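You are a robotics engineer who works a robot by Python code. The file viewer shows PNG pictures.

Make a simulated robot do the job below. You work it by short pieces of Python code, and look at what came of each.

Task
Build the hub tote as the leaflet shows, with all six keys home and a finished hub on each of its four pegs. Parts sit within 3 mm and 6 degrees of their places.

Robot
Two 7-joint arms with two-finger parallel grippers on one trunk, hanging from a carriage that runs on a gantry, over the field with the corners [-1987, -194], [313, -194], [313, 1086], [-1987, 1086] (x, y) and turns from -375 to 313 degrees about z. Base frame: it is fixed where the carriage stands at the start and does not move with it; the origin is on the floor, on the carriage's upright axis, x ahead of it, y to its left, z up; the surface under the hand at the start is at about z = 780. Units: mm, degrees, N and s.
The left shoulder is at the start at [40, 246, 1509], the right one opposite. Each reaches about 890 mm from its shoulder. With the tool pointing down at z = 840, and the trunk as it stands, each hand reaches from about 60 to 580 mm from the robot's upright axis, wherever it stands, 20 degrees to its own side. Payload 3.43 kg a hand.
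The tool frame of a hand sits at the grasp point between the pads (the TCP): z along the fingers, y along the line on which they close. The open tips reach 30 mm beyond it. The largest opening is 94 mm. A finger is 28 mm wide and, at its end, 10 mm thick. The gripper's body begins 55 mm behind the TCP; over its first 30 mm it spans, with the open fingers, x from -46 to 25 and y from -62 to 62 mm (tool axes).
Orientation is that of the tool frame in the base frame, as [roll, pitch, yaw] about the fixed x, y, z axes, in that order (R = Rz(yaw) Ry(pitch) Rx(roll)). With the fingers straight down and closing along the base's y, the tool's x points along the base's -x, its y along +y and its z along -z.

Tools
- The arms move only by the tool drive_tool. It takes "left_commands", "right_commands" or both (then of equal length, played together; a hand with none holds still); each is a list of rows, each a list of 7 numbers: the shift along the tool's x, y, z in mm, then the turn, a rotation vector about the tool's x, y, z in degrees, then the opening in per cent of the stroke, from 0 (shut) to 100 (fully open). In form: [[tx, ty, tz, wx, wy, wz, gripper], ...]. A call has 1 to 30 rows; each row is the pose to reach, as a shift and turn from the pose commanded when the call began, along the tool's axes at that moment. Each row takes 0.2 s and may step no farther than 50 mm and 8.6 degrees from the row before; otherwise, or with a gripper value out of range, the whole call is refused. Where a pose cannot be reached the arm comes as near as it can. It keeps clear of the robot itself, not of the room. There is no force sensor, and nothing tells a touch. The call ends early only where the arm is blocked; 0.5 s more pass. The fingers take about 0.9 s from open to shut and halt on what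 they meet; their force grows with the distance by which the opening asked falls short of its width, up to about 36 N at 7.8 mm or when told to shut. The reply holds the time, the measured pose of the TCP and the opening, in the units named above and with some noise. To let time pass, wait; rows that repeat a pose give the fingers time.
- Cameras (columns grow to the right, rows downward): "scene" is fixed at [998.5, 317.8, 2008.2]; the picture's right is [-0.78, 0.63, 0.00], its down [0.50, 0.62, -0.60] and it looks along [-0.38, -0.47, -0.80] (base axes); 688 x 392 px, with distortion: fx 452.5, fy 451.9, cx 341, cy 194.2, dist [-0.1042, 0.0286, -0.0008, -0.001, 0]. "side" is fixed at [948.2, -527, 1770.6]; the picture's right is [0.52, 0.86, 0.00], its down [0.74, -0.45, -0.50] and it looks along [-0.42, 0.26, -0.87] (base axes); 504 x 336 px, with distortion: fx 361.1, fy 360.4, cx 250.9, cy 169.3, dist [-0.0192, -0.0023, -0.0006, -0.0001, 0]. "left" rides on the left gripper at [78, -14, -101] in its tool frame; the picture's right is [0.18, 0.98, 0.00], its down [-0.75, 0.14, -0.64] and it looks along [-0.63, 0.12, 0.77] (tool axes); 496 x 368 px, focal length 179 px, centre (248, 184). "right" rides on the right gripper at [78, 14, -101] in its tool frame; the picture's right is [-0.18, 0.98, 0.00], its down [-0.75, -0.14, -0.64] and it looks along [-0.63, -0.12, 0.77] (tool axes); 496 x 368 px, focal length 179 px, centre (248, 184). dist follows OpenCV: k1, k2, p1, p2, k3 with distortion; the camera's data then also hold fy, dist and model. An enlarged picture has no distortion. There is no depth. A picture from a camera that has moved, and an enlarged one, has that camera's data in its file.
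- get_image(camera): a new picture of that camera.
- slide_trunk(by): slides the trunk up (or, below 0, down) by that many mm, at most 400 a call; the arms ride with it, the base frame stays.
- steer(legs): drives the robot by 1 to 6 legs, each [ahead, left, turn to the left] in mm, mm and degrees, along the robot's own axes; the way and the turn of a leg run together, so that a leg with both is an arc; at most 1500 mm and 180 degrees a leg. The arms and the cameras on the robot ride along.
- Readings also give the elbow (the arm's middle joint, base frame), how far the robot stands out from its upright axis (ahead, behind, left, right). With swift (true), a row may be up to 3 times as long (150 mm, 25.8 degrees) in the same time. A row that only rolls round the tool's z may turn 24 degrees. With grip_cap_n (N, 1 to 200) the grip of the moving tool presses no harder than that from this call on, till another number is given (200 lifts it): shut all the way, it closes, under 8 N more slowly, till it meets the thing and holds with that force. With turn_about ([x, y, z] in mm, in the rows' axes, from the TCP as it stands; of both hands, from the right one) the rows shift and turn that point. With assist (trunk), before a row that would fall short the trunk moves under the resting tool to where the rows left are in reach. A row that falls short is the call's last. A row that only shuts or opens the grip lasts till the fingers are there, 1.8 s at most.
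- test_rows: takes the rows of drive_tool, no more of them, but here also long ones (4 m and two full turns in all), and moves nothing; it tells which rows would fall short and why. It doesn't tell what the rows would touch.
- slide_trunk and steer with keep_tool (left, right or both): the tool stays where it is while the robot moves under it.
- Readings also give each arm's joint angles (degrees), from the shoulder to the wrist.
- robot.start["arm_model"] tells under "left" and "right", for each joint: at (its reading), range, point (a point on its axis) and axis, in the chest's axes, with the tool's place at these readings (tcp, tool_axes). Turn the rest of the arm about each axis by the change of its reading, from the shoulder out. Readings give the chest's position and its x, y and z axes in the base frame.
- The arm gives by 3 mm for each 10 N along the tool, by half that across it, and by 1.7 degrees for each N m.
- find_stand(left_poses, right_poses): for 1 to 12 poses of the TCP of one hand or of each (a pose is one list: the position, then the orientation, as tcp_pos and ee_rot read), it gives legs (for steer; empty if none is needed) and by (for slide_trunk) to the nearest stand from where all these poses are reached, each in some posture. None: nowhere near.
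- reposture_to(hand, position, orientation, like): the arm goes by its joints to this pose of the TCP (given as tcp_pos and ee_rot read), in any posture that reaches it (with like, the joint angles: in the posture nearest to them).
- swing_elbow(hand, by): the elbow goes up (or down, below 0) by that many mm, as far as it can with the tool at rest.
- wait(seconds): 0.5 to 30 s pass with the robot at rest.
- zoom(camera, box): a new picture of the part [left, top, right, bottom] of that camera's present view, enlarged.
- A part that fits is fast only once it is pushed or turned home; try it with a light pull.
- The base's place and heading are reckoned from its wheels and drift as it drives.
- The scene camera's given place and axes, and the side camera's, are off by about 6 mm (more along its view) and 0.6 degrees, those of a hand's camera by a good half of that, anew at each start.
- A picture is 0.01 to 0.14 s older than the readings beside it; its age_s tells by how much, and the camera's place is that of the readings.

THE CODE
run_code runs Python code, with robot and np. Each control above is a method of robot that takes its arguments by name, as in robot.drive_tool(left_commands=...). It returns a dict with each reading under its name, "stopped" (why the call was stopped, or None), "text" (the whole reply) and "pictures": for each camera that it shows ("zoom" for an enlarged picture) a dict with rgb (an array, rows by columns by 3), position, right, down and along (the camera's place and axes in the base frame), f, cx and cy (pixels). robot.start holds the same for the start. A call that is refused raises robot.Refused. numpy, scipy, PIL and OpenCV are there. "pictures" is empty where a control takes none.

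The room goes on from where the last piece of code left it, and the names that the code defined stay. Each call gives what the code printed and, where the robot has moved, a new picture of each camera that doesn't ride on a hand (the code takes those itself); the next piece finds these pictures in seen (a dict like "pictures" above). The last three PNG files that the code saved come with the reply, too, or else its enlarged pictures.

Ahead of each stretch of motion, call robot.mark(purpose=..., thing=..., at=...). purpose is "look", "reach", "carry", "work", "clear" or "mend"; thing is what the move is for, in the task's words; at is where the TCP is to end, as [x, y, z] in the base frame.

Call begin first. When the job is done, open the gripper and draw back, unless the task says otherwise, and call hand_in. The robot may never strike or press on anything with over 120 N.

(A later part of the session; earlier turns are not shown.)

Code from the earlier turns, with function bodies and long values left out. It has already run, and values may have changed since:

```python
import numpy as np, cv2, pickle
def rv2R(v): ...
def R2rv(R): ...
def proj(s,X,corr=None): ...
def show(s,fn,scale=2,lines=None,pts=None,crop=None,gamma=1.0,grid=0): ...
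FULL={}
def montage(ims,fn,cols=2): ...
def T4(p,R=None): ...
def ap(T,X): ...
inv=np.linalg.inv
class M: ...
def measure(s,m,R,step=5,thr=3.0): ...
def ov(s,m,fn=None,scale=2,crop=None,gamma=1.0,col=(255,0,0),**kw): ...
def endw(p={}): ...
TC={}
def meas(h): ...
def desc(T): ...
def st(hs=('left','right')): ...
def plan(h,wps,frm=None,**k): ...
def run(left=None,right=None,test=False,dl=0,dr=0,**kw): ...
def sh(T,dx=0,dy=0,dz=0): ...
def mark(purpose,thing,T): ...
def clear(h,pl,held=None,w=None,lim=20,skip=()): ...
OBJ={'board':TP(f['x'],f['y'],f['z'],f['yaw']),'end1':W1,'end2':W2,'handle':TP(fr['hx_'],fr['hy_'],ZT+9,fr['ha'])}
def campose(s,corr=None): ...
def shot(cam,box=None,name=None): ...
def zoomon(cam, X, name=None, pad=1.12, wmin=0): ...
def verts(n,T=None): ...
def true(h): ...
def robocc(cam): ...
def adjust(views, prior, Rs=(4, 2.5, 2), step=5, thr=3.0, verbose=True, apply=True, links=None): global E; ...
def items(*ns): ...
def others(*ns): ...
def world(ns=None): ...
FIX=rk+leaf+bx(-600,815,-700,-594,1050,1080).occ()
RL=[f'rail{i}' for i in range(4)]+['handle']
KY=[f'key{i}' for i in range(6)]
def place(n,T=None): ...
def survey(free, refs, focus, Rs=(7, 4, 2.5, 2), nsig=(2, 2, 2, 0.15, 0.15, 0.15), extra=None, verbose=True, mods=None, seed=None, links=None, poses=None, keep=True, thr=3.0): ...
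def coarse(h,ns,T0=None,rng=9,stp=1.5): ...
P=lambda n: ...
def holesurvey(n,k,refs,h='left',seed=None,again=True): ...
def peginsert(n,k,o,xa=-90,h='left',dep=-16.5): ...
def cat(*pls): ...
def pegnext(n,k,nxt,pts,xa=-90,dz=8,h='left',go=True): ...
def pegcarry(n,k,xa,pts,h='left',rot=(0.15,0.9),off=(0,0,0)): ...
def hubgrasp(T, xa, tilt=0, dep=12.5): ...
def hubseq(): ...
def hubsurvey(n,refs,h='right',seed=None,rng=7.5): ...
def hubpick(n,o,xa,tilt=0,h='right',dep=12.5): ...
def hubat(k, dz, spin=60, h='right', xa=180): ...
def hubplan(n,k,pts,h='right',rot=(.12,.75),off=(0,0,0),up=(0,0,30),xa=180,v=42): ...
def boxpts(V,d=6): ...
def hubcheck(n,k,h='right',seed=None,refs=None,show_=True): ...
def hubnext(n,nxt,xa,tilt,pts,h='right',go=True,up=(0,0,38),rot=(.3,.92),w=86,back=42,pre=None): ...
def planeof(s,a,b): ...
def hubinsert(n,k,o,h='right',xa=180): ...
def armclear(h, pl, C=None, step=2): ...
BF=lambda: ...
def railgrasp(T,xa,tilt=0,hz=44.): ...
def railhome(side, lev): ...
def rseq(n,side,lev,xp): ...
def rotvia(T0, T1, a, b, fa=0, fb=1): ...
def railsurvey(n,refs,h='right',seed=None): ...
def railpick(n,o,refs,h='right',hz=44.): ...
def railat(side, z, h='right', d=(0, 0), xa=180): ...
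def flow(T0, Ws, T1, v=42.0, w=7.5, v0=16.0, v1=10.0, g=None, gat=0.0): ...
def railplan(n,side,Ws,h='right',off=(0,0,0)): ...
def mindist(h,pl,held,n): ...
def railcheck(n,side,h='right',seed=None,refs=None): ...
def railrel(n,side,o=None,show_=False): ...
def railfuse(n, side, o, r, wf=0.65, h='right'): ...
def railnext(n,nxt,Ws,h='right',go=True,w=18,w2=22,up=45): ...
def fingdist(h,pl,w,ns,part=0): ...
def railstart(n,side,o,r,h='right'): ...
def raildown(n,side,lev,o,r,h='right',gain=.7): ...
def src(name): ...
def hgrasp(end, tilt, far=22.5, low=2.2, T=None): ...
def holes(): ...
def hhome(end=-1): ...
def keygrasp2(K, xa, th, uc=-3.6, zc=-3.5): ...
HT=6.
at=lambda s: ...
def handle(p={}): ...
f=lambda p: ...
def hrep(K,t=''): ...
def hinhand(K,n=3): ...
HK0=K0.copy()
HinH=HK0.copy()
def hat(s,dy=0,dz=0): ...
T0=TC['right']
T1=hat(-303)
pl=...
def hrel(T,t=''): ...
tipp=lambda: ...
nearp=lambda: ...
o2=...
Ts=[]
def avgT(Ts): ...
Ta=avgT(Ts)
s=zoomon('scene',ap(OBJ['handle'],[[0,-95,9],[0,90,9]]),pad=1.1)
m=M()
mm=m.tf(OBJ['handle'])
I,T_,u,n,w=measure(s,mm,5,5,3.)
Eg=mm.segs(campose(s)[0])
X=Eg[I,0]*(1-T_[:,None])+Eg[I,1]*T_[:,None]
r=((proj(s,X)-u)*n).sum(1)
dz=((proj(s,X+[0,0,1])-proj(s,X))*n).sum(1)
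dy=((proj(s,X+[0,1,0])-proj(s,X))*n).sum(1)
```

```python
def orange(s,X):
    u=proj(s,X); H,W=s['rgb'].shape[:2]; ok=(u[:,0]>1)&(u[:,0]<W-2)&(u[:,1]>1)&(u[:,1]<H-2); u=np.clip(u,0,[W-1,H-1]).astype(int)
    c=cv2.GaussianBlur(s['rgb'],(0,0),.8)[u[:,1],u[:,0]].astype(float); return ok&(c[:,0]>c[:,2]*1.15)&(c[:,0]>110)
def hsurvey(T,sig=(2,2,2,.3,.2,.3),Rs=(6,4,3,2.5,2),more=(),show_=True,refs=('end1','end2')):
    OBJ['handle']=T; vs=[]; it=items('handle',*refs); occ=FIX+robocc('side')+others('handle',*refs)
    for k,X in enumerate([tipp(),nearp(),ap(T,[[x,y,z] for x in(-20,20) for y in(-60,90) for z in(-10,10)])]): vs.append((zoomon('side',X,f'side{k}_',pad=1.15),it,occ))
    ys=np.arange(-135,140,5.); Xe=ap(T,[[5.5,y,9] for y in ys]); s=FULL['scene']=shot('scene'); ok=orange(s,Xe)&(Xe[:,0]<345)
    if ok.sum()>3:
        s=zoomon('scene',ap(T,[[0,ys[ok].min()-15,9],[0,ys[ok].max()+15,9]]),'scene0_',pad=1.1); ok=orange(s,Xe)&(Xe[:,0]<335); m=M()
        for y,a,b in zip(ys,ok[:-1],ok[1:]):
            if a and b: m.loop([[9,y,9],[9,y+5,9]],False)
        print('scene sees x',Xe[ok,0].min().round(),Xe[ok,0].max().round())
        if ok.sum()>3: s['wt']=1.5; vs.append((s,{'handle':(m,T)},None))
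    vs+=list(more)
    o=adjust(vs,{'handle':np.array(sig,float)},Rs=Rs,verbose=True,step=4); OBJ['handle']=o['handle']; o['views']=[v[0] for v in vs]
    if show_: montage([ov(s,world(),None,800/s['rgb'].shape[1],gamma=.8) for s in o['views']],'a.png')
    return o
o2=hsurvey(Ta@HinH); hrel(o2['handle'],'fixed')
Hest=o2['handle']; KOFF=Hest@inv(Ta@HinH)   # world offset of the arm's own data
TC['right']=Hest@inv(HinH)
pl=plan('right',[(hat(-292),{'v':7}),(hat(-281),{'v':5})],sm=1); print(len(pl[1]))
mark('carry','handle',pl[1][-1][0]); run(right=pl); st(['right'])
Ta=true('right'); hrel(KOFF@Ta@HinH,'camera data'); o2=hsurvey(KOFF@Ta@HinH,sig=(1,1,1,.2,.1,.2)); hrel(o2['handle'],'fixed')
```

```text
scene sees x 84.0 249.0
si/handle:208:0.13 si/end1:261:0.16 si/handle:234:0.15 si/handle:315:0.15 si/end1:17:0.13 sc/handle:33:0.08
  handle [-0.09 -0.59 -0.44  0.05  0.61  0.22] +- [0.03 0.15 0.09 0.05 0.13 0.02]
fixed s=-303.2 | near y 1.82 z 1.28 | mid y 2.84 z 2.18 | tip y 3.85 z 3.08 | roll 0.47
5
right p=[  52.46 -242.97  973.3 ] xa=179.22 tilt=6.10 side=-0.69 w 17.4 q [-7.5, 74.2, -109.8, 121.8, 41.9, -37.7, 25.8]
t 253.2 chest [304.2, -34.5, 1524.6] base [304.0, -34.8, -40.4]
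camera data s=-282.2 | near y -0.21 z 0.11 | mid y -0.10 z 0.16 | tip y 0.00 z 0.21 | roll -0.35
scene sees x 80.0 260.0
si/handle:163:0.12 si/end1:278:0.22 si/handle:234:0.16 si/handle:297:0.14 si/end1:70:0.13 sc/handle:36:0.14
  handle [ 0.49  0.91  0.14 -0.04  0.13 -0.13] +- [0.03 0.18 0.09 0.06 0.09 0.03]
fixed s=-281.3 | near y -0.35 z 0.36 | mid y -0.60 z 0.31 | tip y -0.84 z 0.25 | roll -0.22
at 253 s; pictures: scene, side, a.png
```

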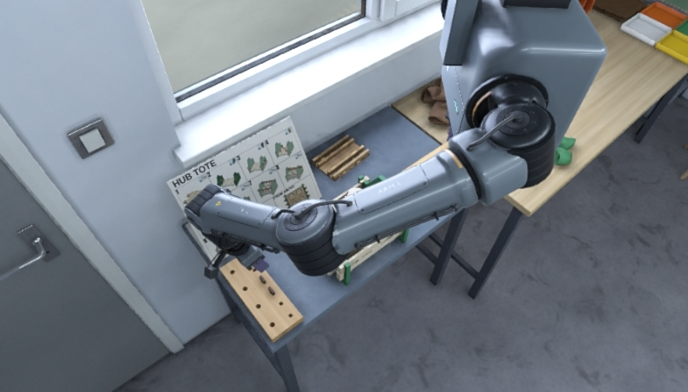

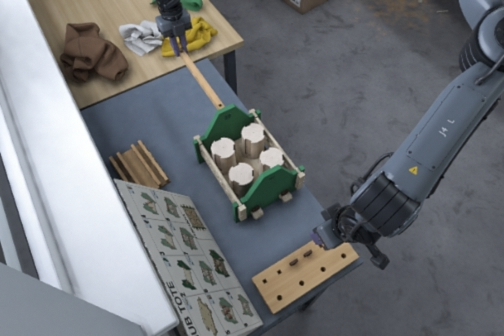

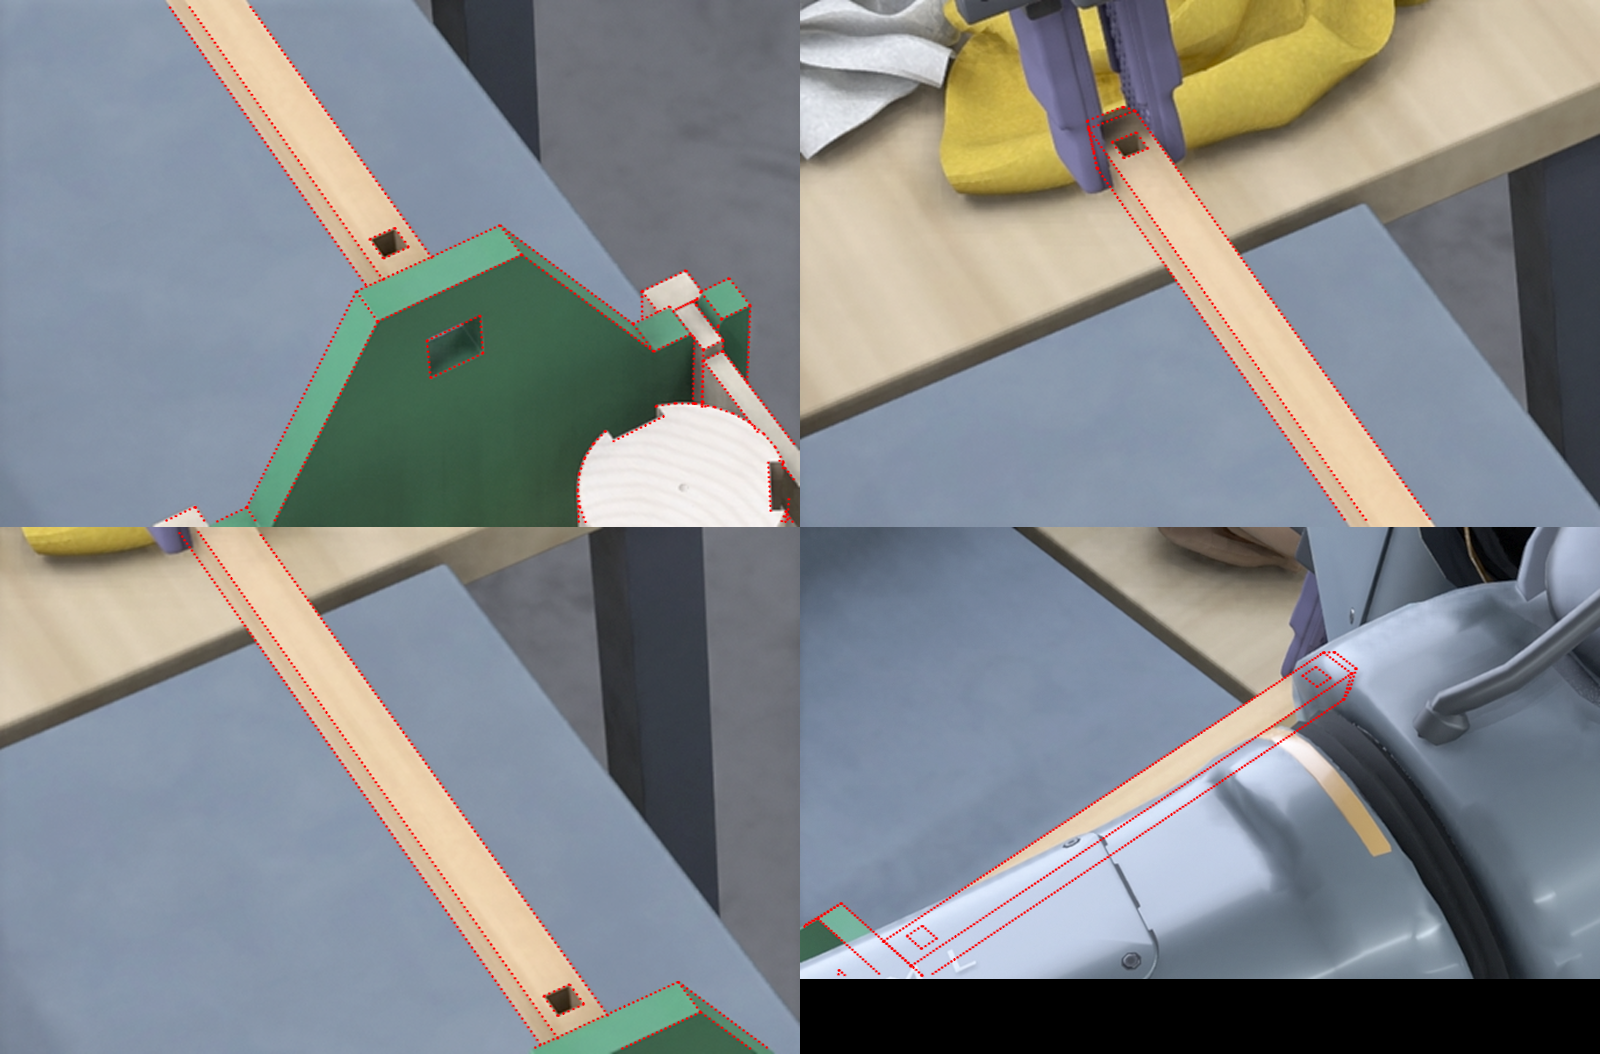

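```python
Hest=o2['handle']; KOFF=Hest@inv(Ta@HinH); 
def blend(A,B,g): d=inv(A)@B; return A@T4(d[:3,3]*g,rv2R(R2rv(d[:3,:3])*g))
TC['right']=blend(TC['right'],Hest@inv(HinH),.6)
pl=plan('right',[(hat(-262),{'v':6}),(hat(-245),{'v':12}),(hat(-180),{'v':20}),(hat(-165),{'v':14})],sm=1.2); print(len(pl[1]))
mark('work','handle: slide through the square holes',pl[1][-1][0]); run(right=pl); st(['right'])
Ta=true('right'); hrel(KOFF@Ta@HinH,'camera data'); o2=hsurvey(KOFF@Ta@HinH,sig=(1,1,1,.2,.1,.2)); hrel(o2['handle'],'fixed')
oe=survey({'end1':(1,1,0,0,0,.3),'end2':(1,1,0,0,0,.3)},[],{'side':[verts('end1'),verts('end2')]},Rs=(4,2.5,2),verbose=False,keep=False); print([oe[e][:3,3]-P(e) for e in('end1','end2')])
```

```text
11
right p=[ 166.66 -245.88  973.9 ] xa=179.65 tilt=6.10 side=-0.40 w 17.4 q [1.1, 68.6, -100.7, 127.8, 24.2, -53.6, 33.3]
t 255.7 chest [304.1, -34.3, 1524.6] base [304.0, -34.8, -40.4]
camera data s=-164.7 | near y -0.49 z 0.74 | mid y 0.53 z 0.98 | tip y 1.54 z 1.21 | roll 0.30
scene sees x 187.0 262.0
si/handle:169:0.12 si/end1:328:0.78 si/end2:15:0.41 si/handle:215:0.13 si/end1:80:0.61 si/handle:273:0.09 si/end1:192:0.78 sc/handle:15:0.13
  handle [ 1.19 -0.56 -0.71 -0.2   0.06 -0.15] +- [0.06 0.2  0.18 0.07 0.09 0.03]
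fixed s=-165.3 | near y -1.28 z 0.56 | mid y -0.66 z 0.25 | tip y -0.04 z -0.05 | roll 0.35
end1 [ 360.59 -244.33  776.79] yaw=89.56 up=[0. 0.]
end2 [ 594.37 -245.91  777.08] yaw=89.68 up=[0. 0.]
[array([ 1.26, -0.09,  0.  ]), array([0.04, 0.06, 0.  ])]
at 256 s; pictures: scene, side, a.png
```

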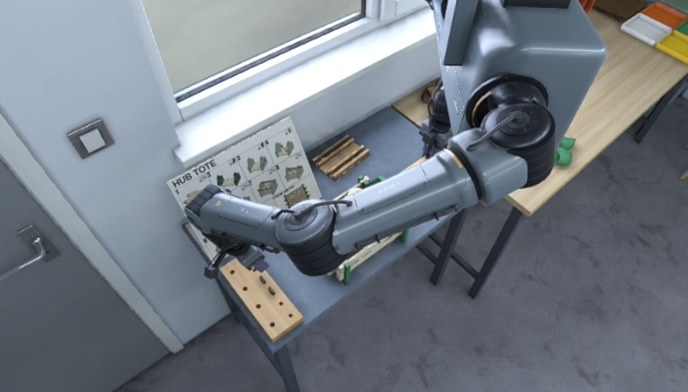

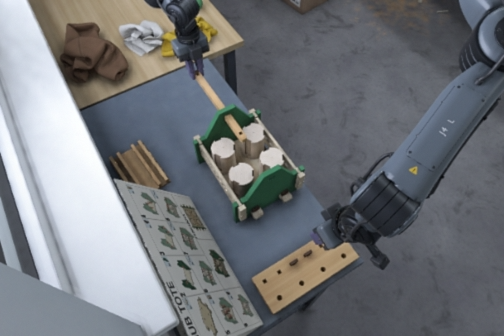

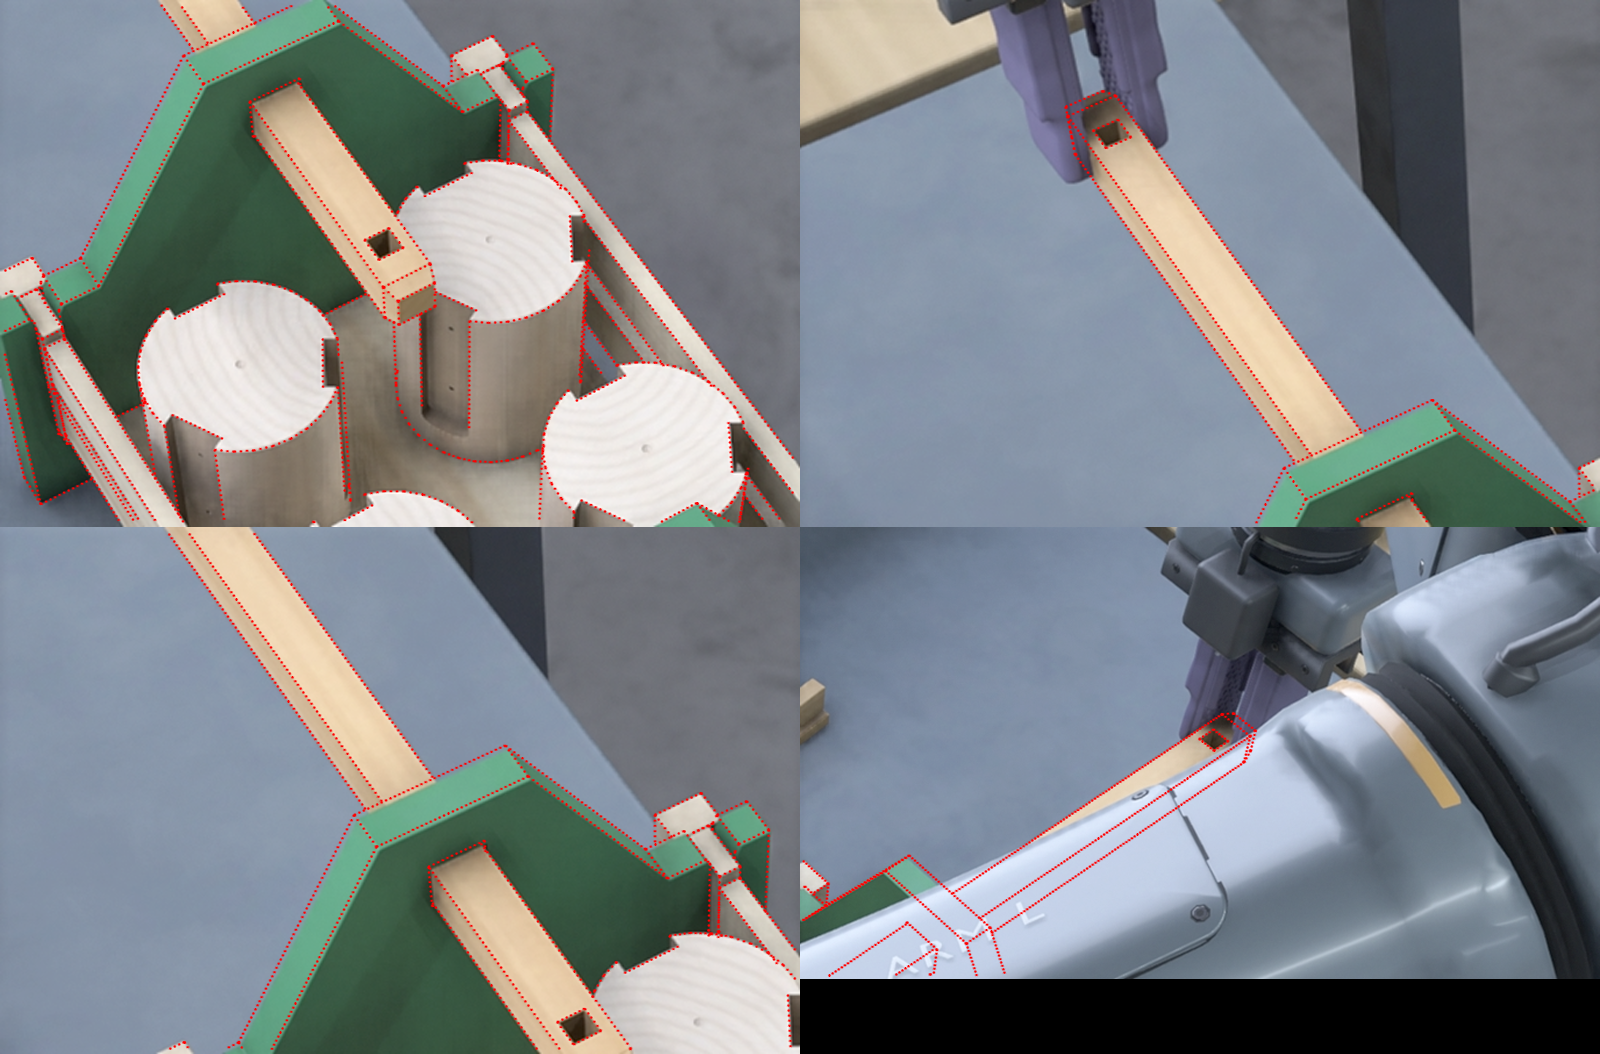

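```python
oe=survey({'end1':(.7,.7,0,.6,0,.2)},['end2'],{'side':[verts('end1'),ap(OBJ['end1'],[[x,0,z] for x in(-60,60) for z in(120,200)])]},Rs=(4,2.5,2),verbose=False,keep=False); print(ap(oe['end1'],[0,0,170])-holes()[0])
Hest=o2['handle']; KOFF=Hest@inv(Ta@HinH)
TC['right']=blend(TC['right'],Hest@inv(HinH),.7)
pl=plan('right',[(hat(-150),{'v':13}),(hat(-75),{'v':20}),(hat(-55),{'v':12})],sm=1.2); print(len(pl[1]))
mark('work','handle: slide through the square holes',pl[1][-1][0]); run(right=pl); st(['right'])
Ta=true('right'); hrel(KOFF@Ta@HinH,'camera data'); o2=hsurvey(KOFF@Ta@HinH,sig=(1,1,1,.2,.1,.2)); hrel(o2['handle'],'fixed')
oe=survey({'end1':(.7,.7,0,.6,0,.2),'end2':(.7,.7,0,.6,0,.2)},['handle'],{'side':[verts('end1'),verts('end2')]},Rs=(4,2.5,2),verbose=False,keep=False); print([ap(oe[e],[0,0,170])-h_ for e,h_ in zip(('end1','end2'),holes())])
sl=zoomon('left',ap(OBJ['end2'],[[x,0,z] for x in(-40,40) for z in(140,200)])); ov(sl,world(),'b.png',1.8,gamma=.7);
```

```text
end1 [ 359.41 -244.15  776.79] yaw=89.56 up=[ 0.41 -0.  ]
[ 1.28  0.08 -0.  ]
8
right p=[ 277.06 -244.89  974.6 ] xa=179.13 tilt=6.30 side=-0.59 w 17.4 q [5.8, 56.9, -82.2, 126.4, -18.1, -65.3, 63.2]
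t 257.7 chest [304.2, -34.4, 1524.8] base [304.0, -34.8, -40.4]
camera data s=-56.7 | near y -2.17 z 0.14 | mid y -3.38 z -0.21 | tip y -4.59 z -0.56 | roll -0.02
si/handle:190:0.12 si/end2:249:0.18 si/handle:208:0.16 si/end1:79:0.89 si/handle:253:0.16 si/end1:118:0.78
  handle [-2.05  1.15  0.09 -0.2   0.07  0.11] +- [0.23 0.44 0.7  0.1  0.09 0.04]
fixed s=-55.5 | near y -0.42 z 0.74 | mid y -1.34 z -0.12 | tip y -2.27 z -0.99 | roll 0.05
end1 [ 358.49 -244.73  776.79] yaw=89.53 up=[ 1.98 -0.02]
end2 [ 594.46 -245.91  777.08] yaw=89.68 up=[-0.04  0.  ]
[array([ 5.04, -0.54, -0.1 ]), array([ 0.  ,  0.06, -0.  ])]
at 258 s; pictures: scene, side, a.png, b.png
```

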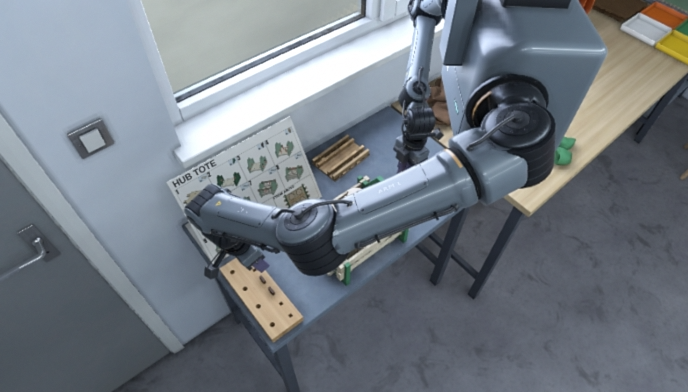

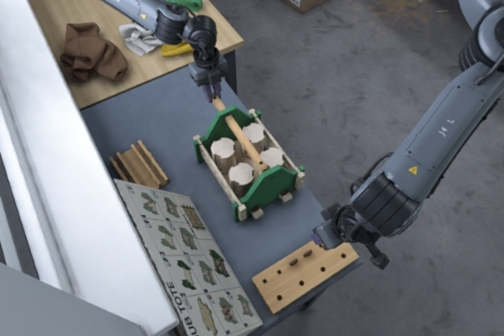

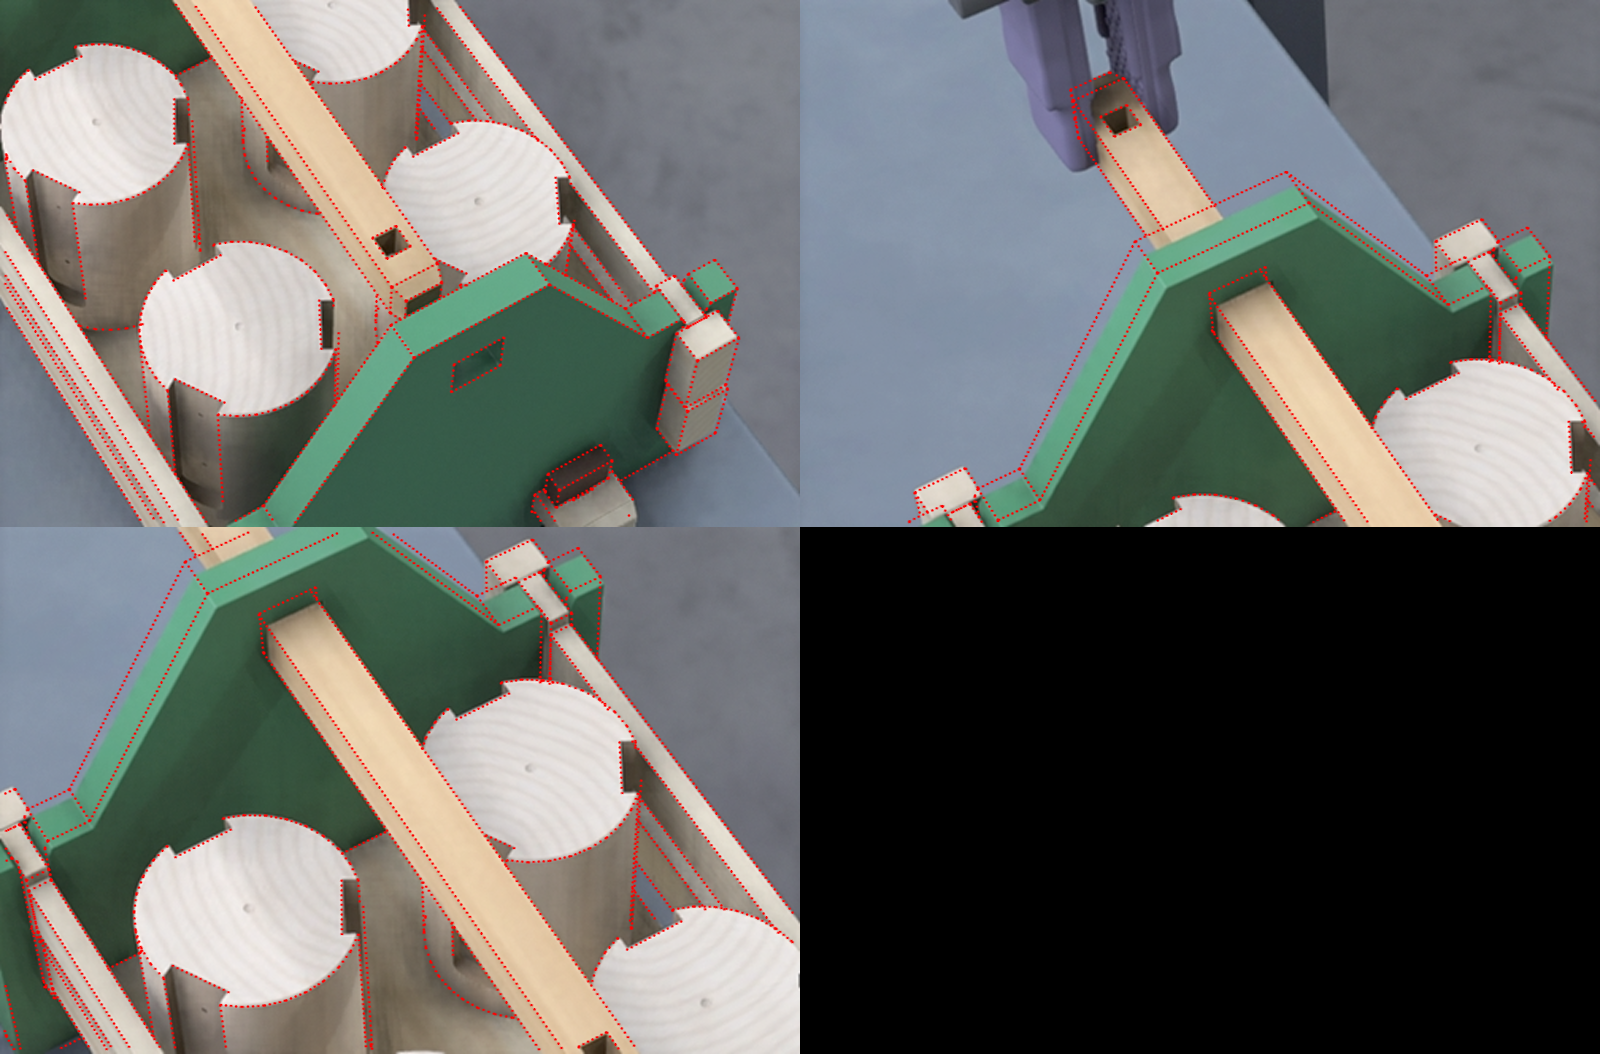

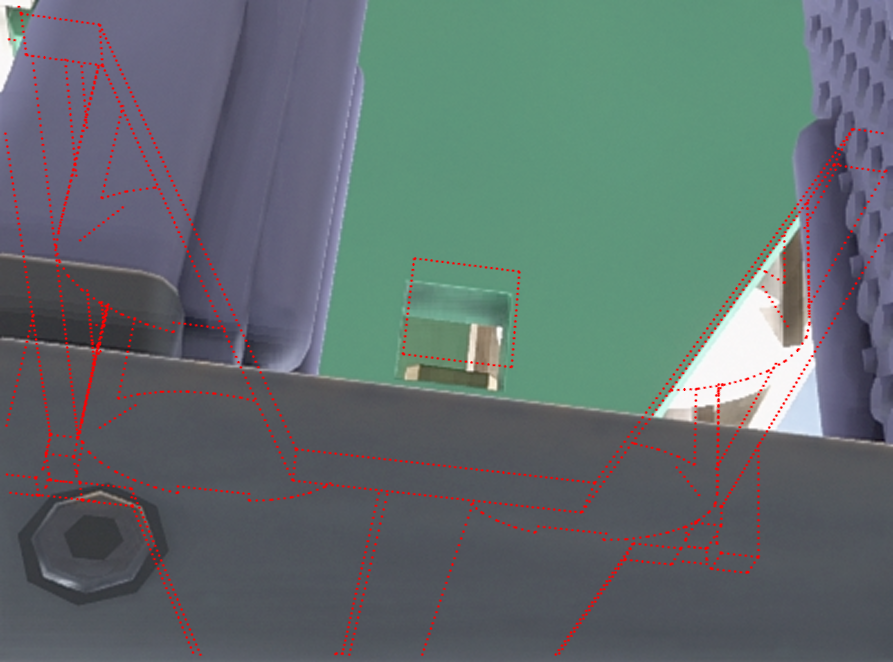

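```python
E1up=OBJ['end1'].copy(); E2up=OBJ['end2'].copy(); HH0=hhome(-1)
def hhome(end=-1): return HH0
place('end1',oe['end1'])
LREF=['end2','holder','key2','key3','key4','key5','rail0','rail1','rail2','rail3','hub0','hub1','hub2','hub3']
print({k:P(k).round() for k in KY})
sd=coarse('left',LREF,rng=7.5)
holep=ap(OBJ['end2'],[[x,0,z] for x in(-40,40) for z in(140,200)])
ol=survey({},LREF,{'left':[None,holep,ap(OBJ['end2'],[[x,0,z] for x in(-114,114) for z in(0,200)])]},nsig=(2,2,2,.3,.3,.3),Rs=(8,5,4,3,2.5,2),seed={'left':sd},verbose=True)
sl=ol['views'][1]; m=handle().tf(OBJ['handle'])+endw().tf(OBJ['end2']); m.S=[]
u=proj(sl,ap(OBJ['end2'],[0,0,170])); cr=[u[0]-60,u[1]-45,u[0]+60,u[1]+45]
montage([show(sl,None,7,crop=cr,gamma=.7),ov(sl,m,None,7,crop=cr,gamma=.7),ov(ol['views'][2],world(),None,1.7,gamma=.7),ov(ol['views'][0],world(),None,1.7,gamma=.7)],'a.png')
```

```text
{'key0': array([ 347., -294.,  827.]), 'key1': array([ 347., -194.,  827.]), 'key2': array([ 789., -290.,  819.]), 'key3': array([ 789., -244.,  819.]), 'key4': array([ 607., -296.,  827.]), 'key5': array([ 607., -196.,  827.])}
left coarse (np.float64(13.450796482845846), array([1.5, 0. , 1.5]))
le/end2:38:0.16 le/holder:142:0.13 le/key2:15:0.25 le/key3:15:0.13 le/key4:9:0.43 le/rail1:10:0.18 le/rail2:13:0.22 le/rail3:2:0.07 le/hub1:2:0.57 le/hub2:4:0.27 le/end2:84:0.19 le/rail2:2:0.58 le/rail3:9:0.62 le/hub1:8:0.73 le/hub2:10:0.19 le/end2:137:0.18 le/key4:32:0.47 le/rail1:40:0.26 le/rail2:48:0.30 le/rail3:5:0.49 le/hub1:4:1.16 le/hub2:4:0.29
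  nl [-1.24  0.22  0.42  0.13  0.24  0.06] +- [0.32 0.38 0.14 0.05 0.05 0.03]
left seen p=[ 808.44 -242.99 1026.43] xa=0.15 tilt=15.84 side=0.15 minus commanded [1.09 0.65 1.24] [-0.16 -0.16  0.15]
at 258 s; pictures: a.png
```

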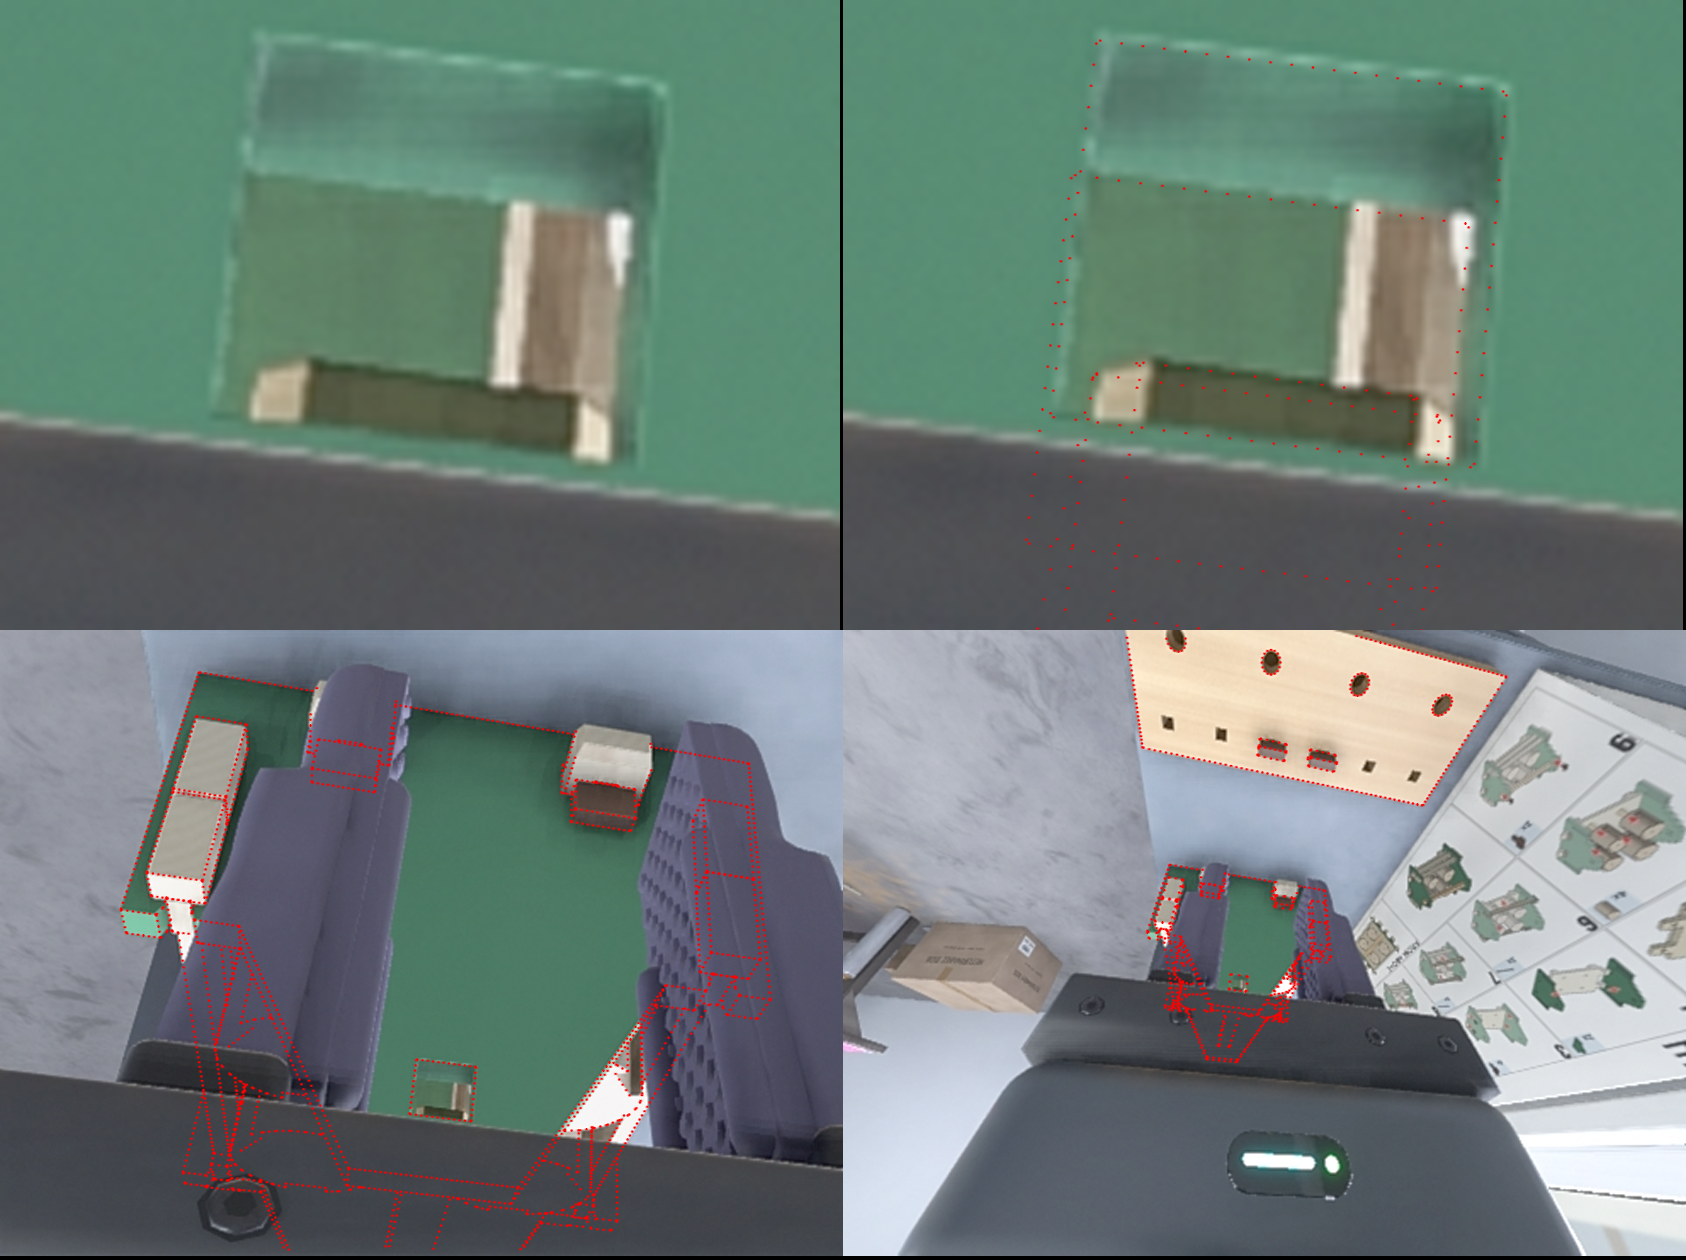

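```python
Hest=o2['handle']; KOFF=Hest@inv(Ta@HinH)
TC['right']=Hest@inv(HinH)
pl=plan('right',[(hat(-49,-.2,0),{'v':4}),(hat(-44,-.2,0),{'v':4})],sm=1); print(len(pl[1]))
mark('work','handle: slide through the square holes',pl[1][-1][0]); run(right=pl); st(['right'])
def tipview():
    s=zoomon('left',holep); s0=ol['views'][1]; s['pos'],s['R'],s['nz']=s0['pos'],s0['R'],s0['nz']; return s
def tipmodel():
    m=M(); e=7.
    m.loop([[-e,150,-3.5],[-e,150,-e],[e,150,-e],[e,150,-3.5]],False); return m
Ta=true('right'); hrel(KOFF@Ta@HinH,'camera data'); sl=tipview()
o2=hsurvey(KOFF@Ta@HinH,sig=(1,1,1,.2,.1,.2),refs=('end2',),show_=False); hrel(o2['handle'],'side')
o2=hsurvey(o2['handle'],sig=(1,1,1,.2,.1,.2),refs=('end2',),more=[(sl,{'handle':(tipmodel(),o2['handle'])},None)],Rs=(5,3,2.5,2),show_=False); hrel(o2['handle'],'side+left')
m=handle().tf(OBJ['handle'])+endw().tf(OBJ['end2']); m.S=[]
montage([show(sl,None,7,crop=cr,gamma=.7),ov(sl,m,None,7,crop=cr,gamma=.7)]+[ov(s,world(),None,1.65,gamma=.8) for s in o2['views'][:2]],'a.png')
```

```text
4
right p=[ 287.56 -244.39  973.7 ] xa=179.69 tilt=6.80 side=-0.89 w 17.4 q [5.9, 55.4, -80.8, 125.8, -20.0, -65.7, 63.8]
t 258.7 chest [304.1, -34.5, 1524.8] base [304.0, -34.8, -40.4]
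camera data s=-44.4 | near y 1.24 z -1.05 | mid y 1.68 z -0.39 | tip y 2.12 z 0.27 | roll -0.10
si/handle:176:0.15 si/end2:269:0.23 si/handle:206:0.12 si/handle:259:0.13 si/end2:10:0.55
  handle [ 1.45 -0.38 -0.07 -0.16  0.04 -0.08] +- [0.24 0.45 0.7  0.1  0.09 0.04]
side s=-44.8 | near y 0.01 z -0.70 | mid y 0.23 z -0.46 | tip y 0.45 z -0.22 | roll -0.06
si/handle:176:0.15 si/end2:269:0.21 si/handle:206:0.12 si/handle:261:0.12 si/end2:10:0.54 le/handle:13:0.15
  handle [ 0.25  0.42  0.76  0.04  0.04 -0.02] +- [0.09 0.24 0.26 0.06 0.09 0.03]
side+left s=-44.4 | near y -0.20 z -0.04 | mid y -0.02 z 0.30 | tip y 0.15 z 0.63 | roll -0.02
at 259 s; pictures: scene, side, a.png
```

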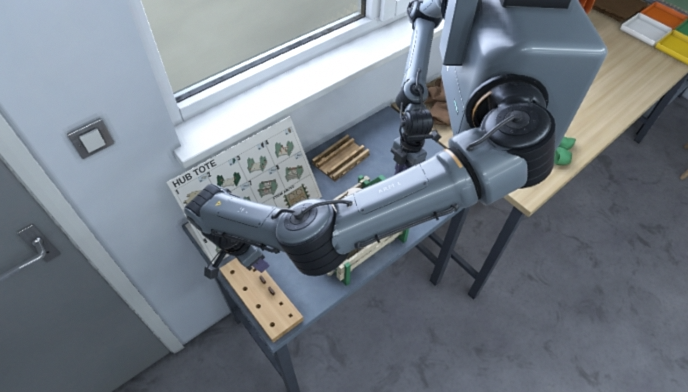

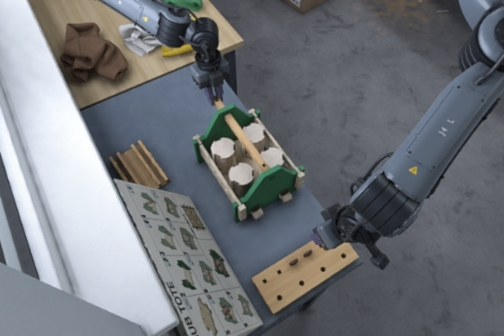

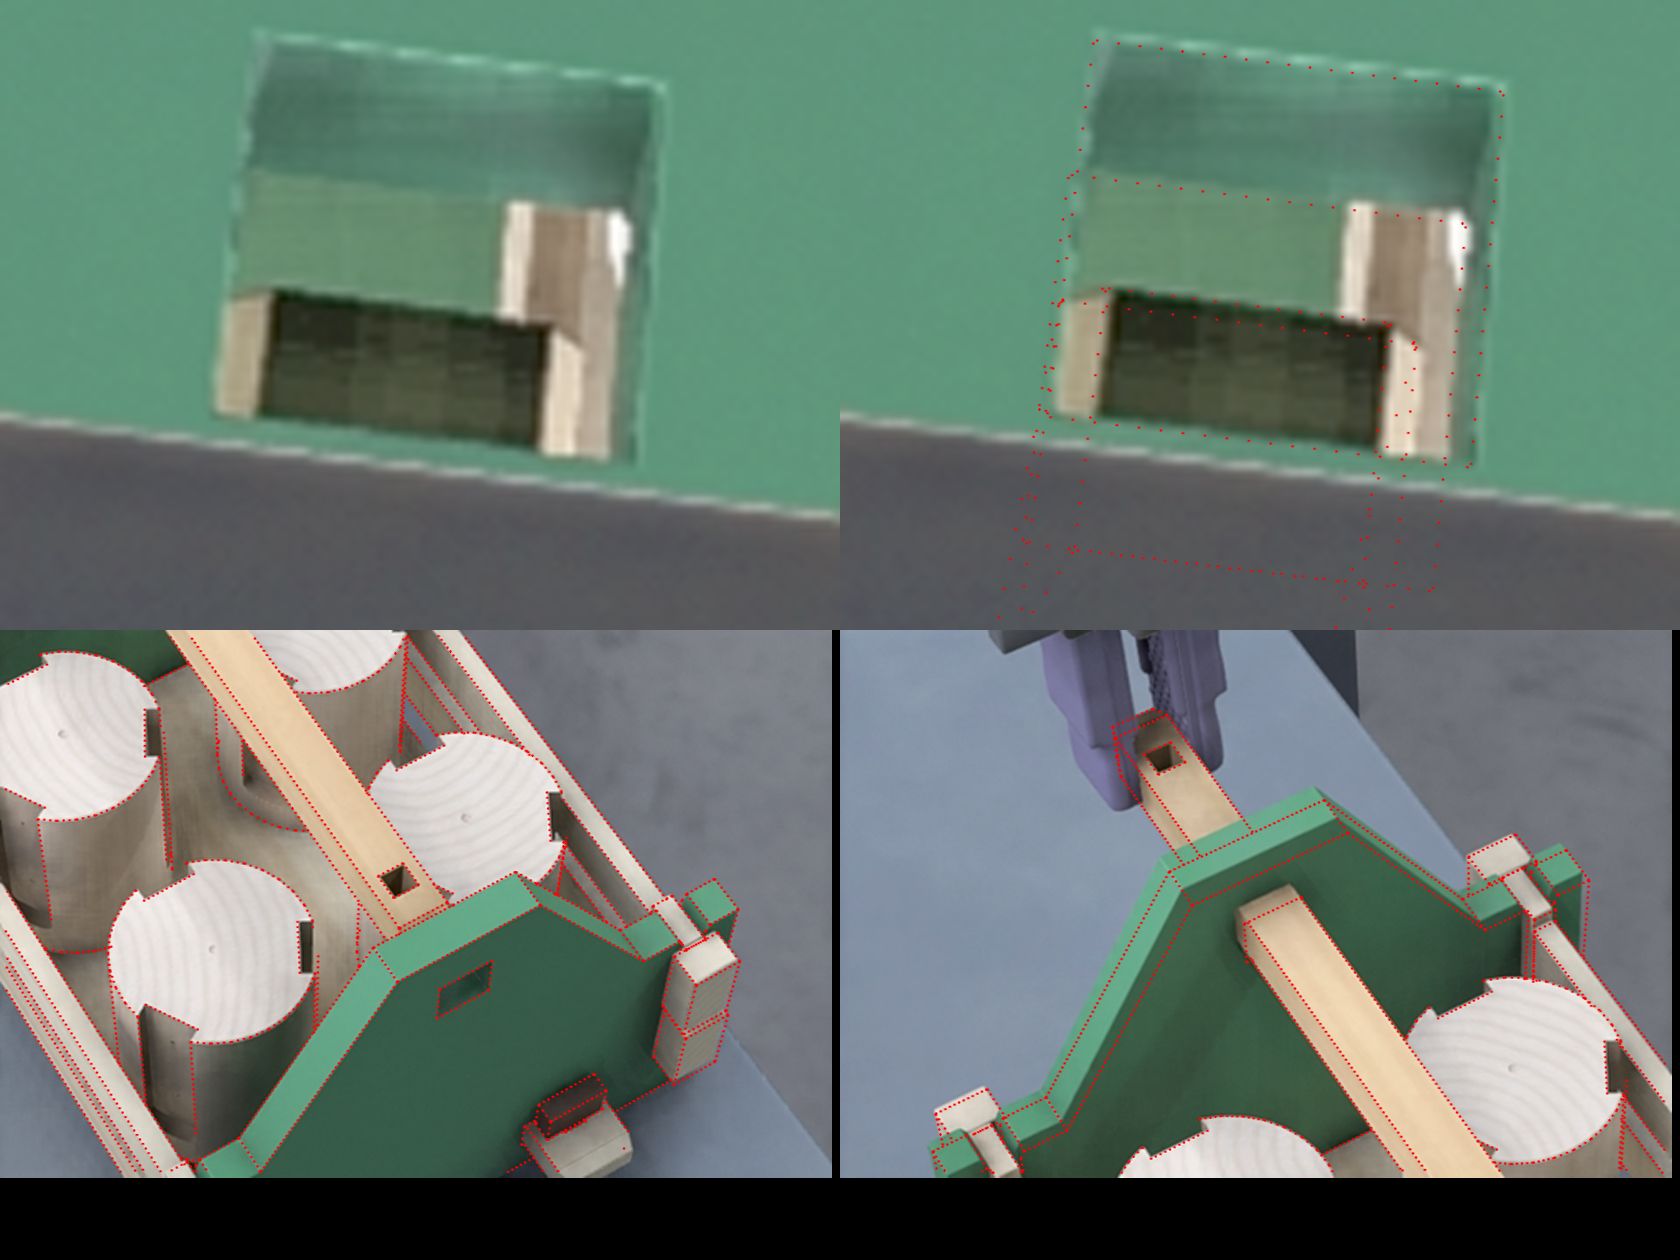

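```python
place('end1',E1up)
Hest=o2['handle']; KOFF=Hest@inv(Ta@HinH)
TC['right']=blend(TC['right'],Hest@inv(HinH),.5); TC['right'][0,3]=(Hest@inv(HinH))[0,3]
pl=plan('right',[(hat(-30),{'v':6}),(hat(-8),{'v':9}),(hat(0),{'v':4.5})],sm=1.2); print(len(pl[1]))
mark('work','handle: slide through the square holes',pl[1][-1][0]); run(right=pl); st(['right'])
Ta=true('right'); hrel(KOFF@Ta@HinH,'camera data'); OBJ['handle']=KOFF@Ta@HinH
topp=lambda e:ap(OBJ[e],[[x,y,z] for x in(-50,50) for y in(-35,35) for z in(150,200)])
def totecheck(extra={},show_=True,keep=True):
    o=survey({'handle':(.7,2,.5,.2,.3,.2),'end1':(.5,.7,0,.8,0,.2),'end2':(.5,.7,0,.8,0,.2)},['hub0','hub1','hub2','hub3']+RL,{'side':[topp('end2'),topp('end1'),verts('end1'),verts('end2')],**extra},Rs=(7,4,2.5,2),verbose=False,keep=keep)
    hrel(o['handle'],'handle'); print('walls at the holes',[(ap(o[e],[0,0,170])-ap(U,[0,0,170])).round(2) for e,U in(('end1',E1up),('end2',E2up))])
    if show_: montage([ov(s,world(),None,800/s['rgb'].shape[1],gamma=.8) for s in o['views'][:6]],'a.png')
    return o
o2=totecheck()
```

```text
8
right p=[ 333.46 -244.89  973.1 ] xa=179.51 tilt=6.60 side=-0.69 w 17.4 q [2.6, 46.5, -66.7, 122.0, -42.9, -68.0, 75.5]
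t 260.6 chest [304.1, -34.4, 1524.9] base [304.0, -34.8, -40.4]
camera data s=0.9 | near y 1.06 z 1.28 | mid y 1.09 z 1.19 | tip y 1.12 z 1.10 | roll 0.02
handle [ 478.83 -245.76  947.7 ] yaw=-90.49 up=[ 0.02 -0.18]
end1 [ 358.47 -244.84  776.79] yaw=89.57 up=[-0.01  0.  ]
end2 [ 594.47 -245.88  777.08] yaw=89.67 up=[ 0.14 -0.  ]
handle [ 478.83 -245.76  947.7 ] yaw=-90.49 up=[ 0.02 -0.18]
handle s=2.0 | near y -0.46 z 0.99 | mid y -0.64 z 0.76 | tip y -0.82 z 0.53 | roll 0.18
walls at the holes [array([-0.9 , -0.59, -0.  ]), array([ 0.57,  0.09, -0.  ])]
at 261 s; pictures: scene, side, a.png
```

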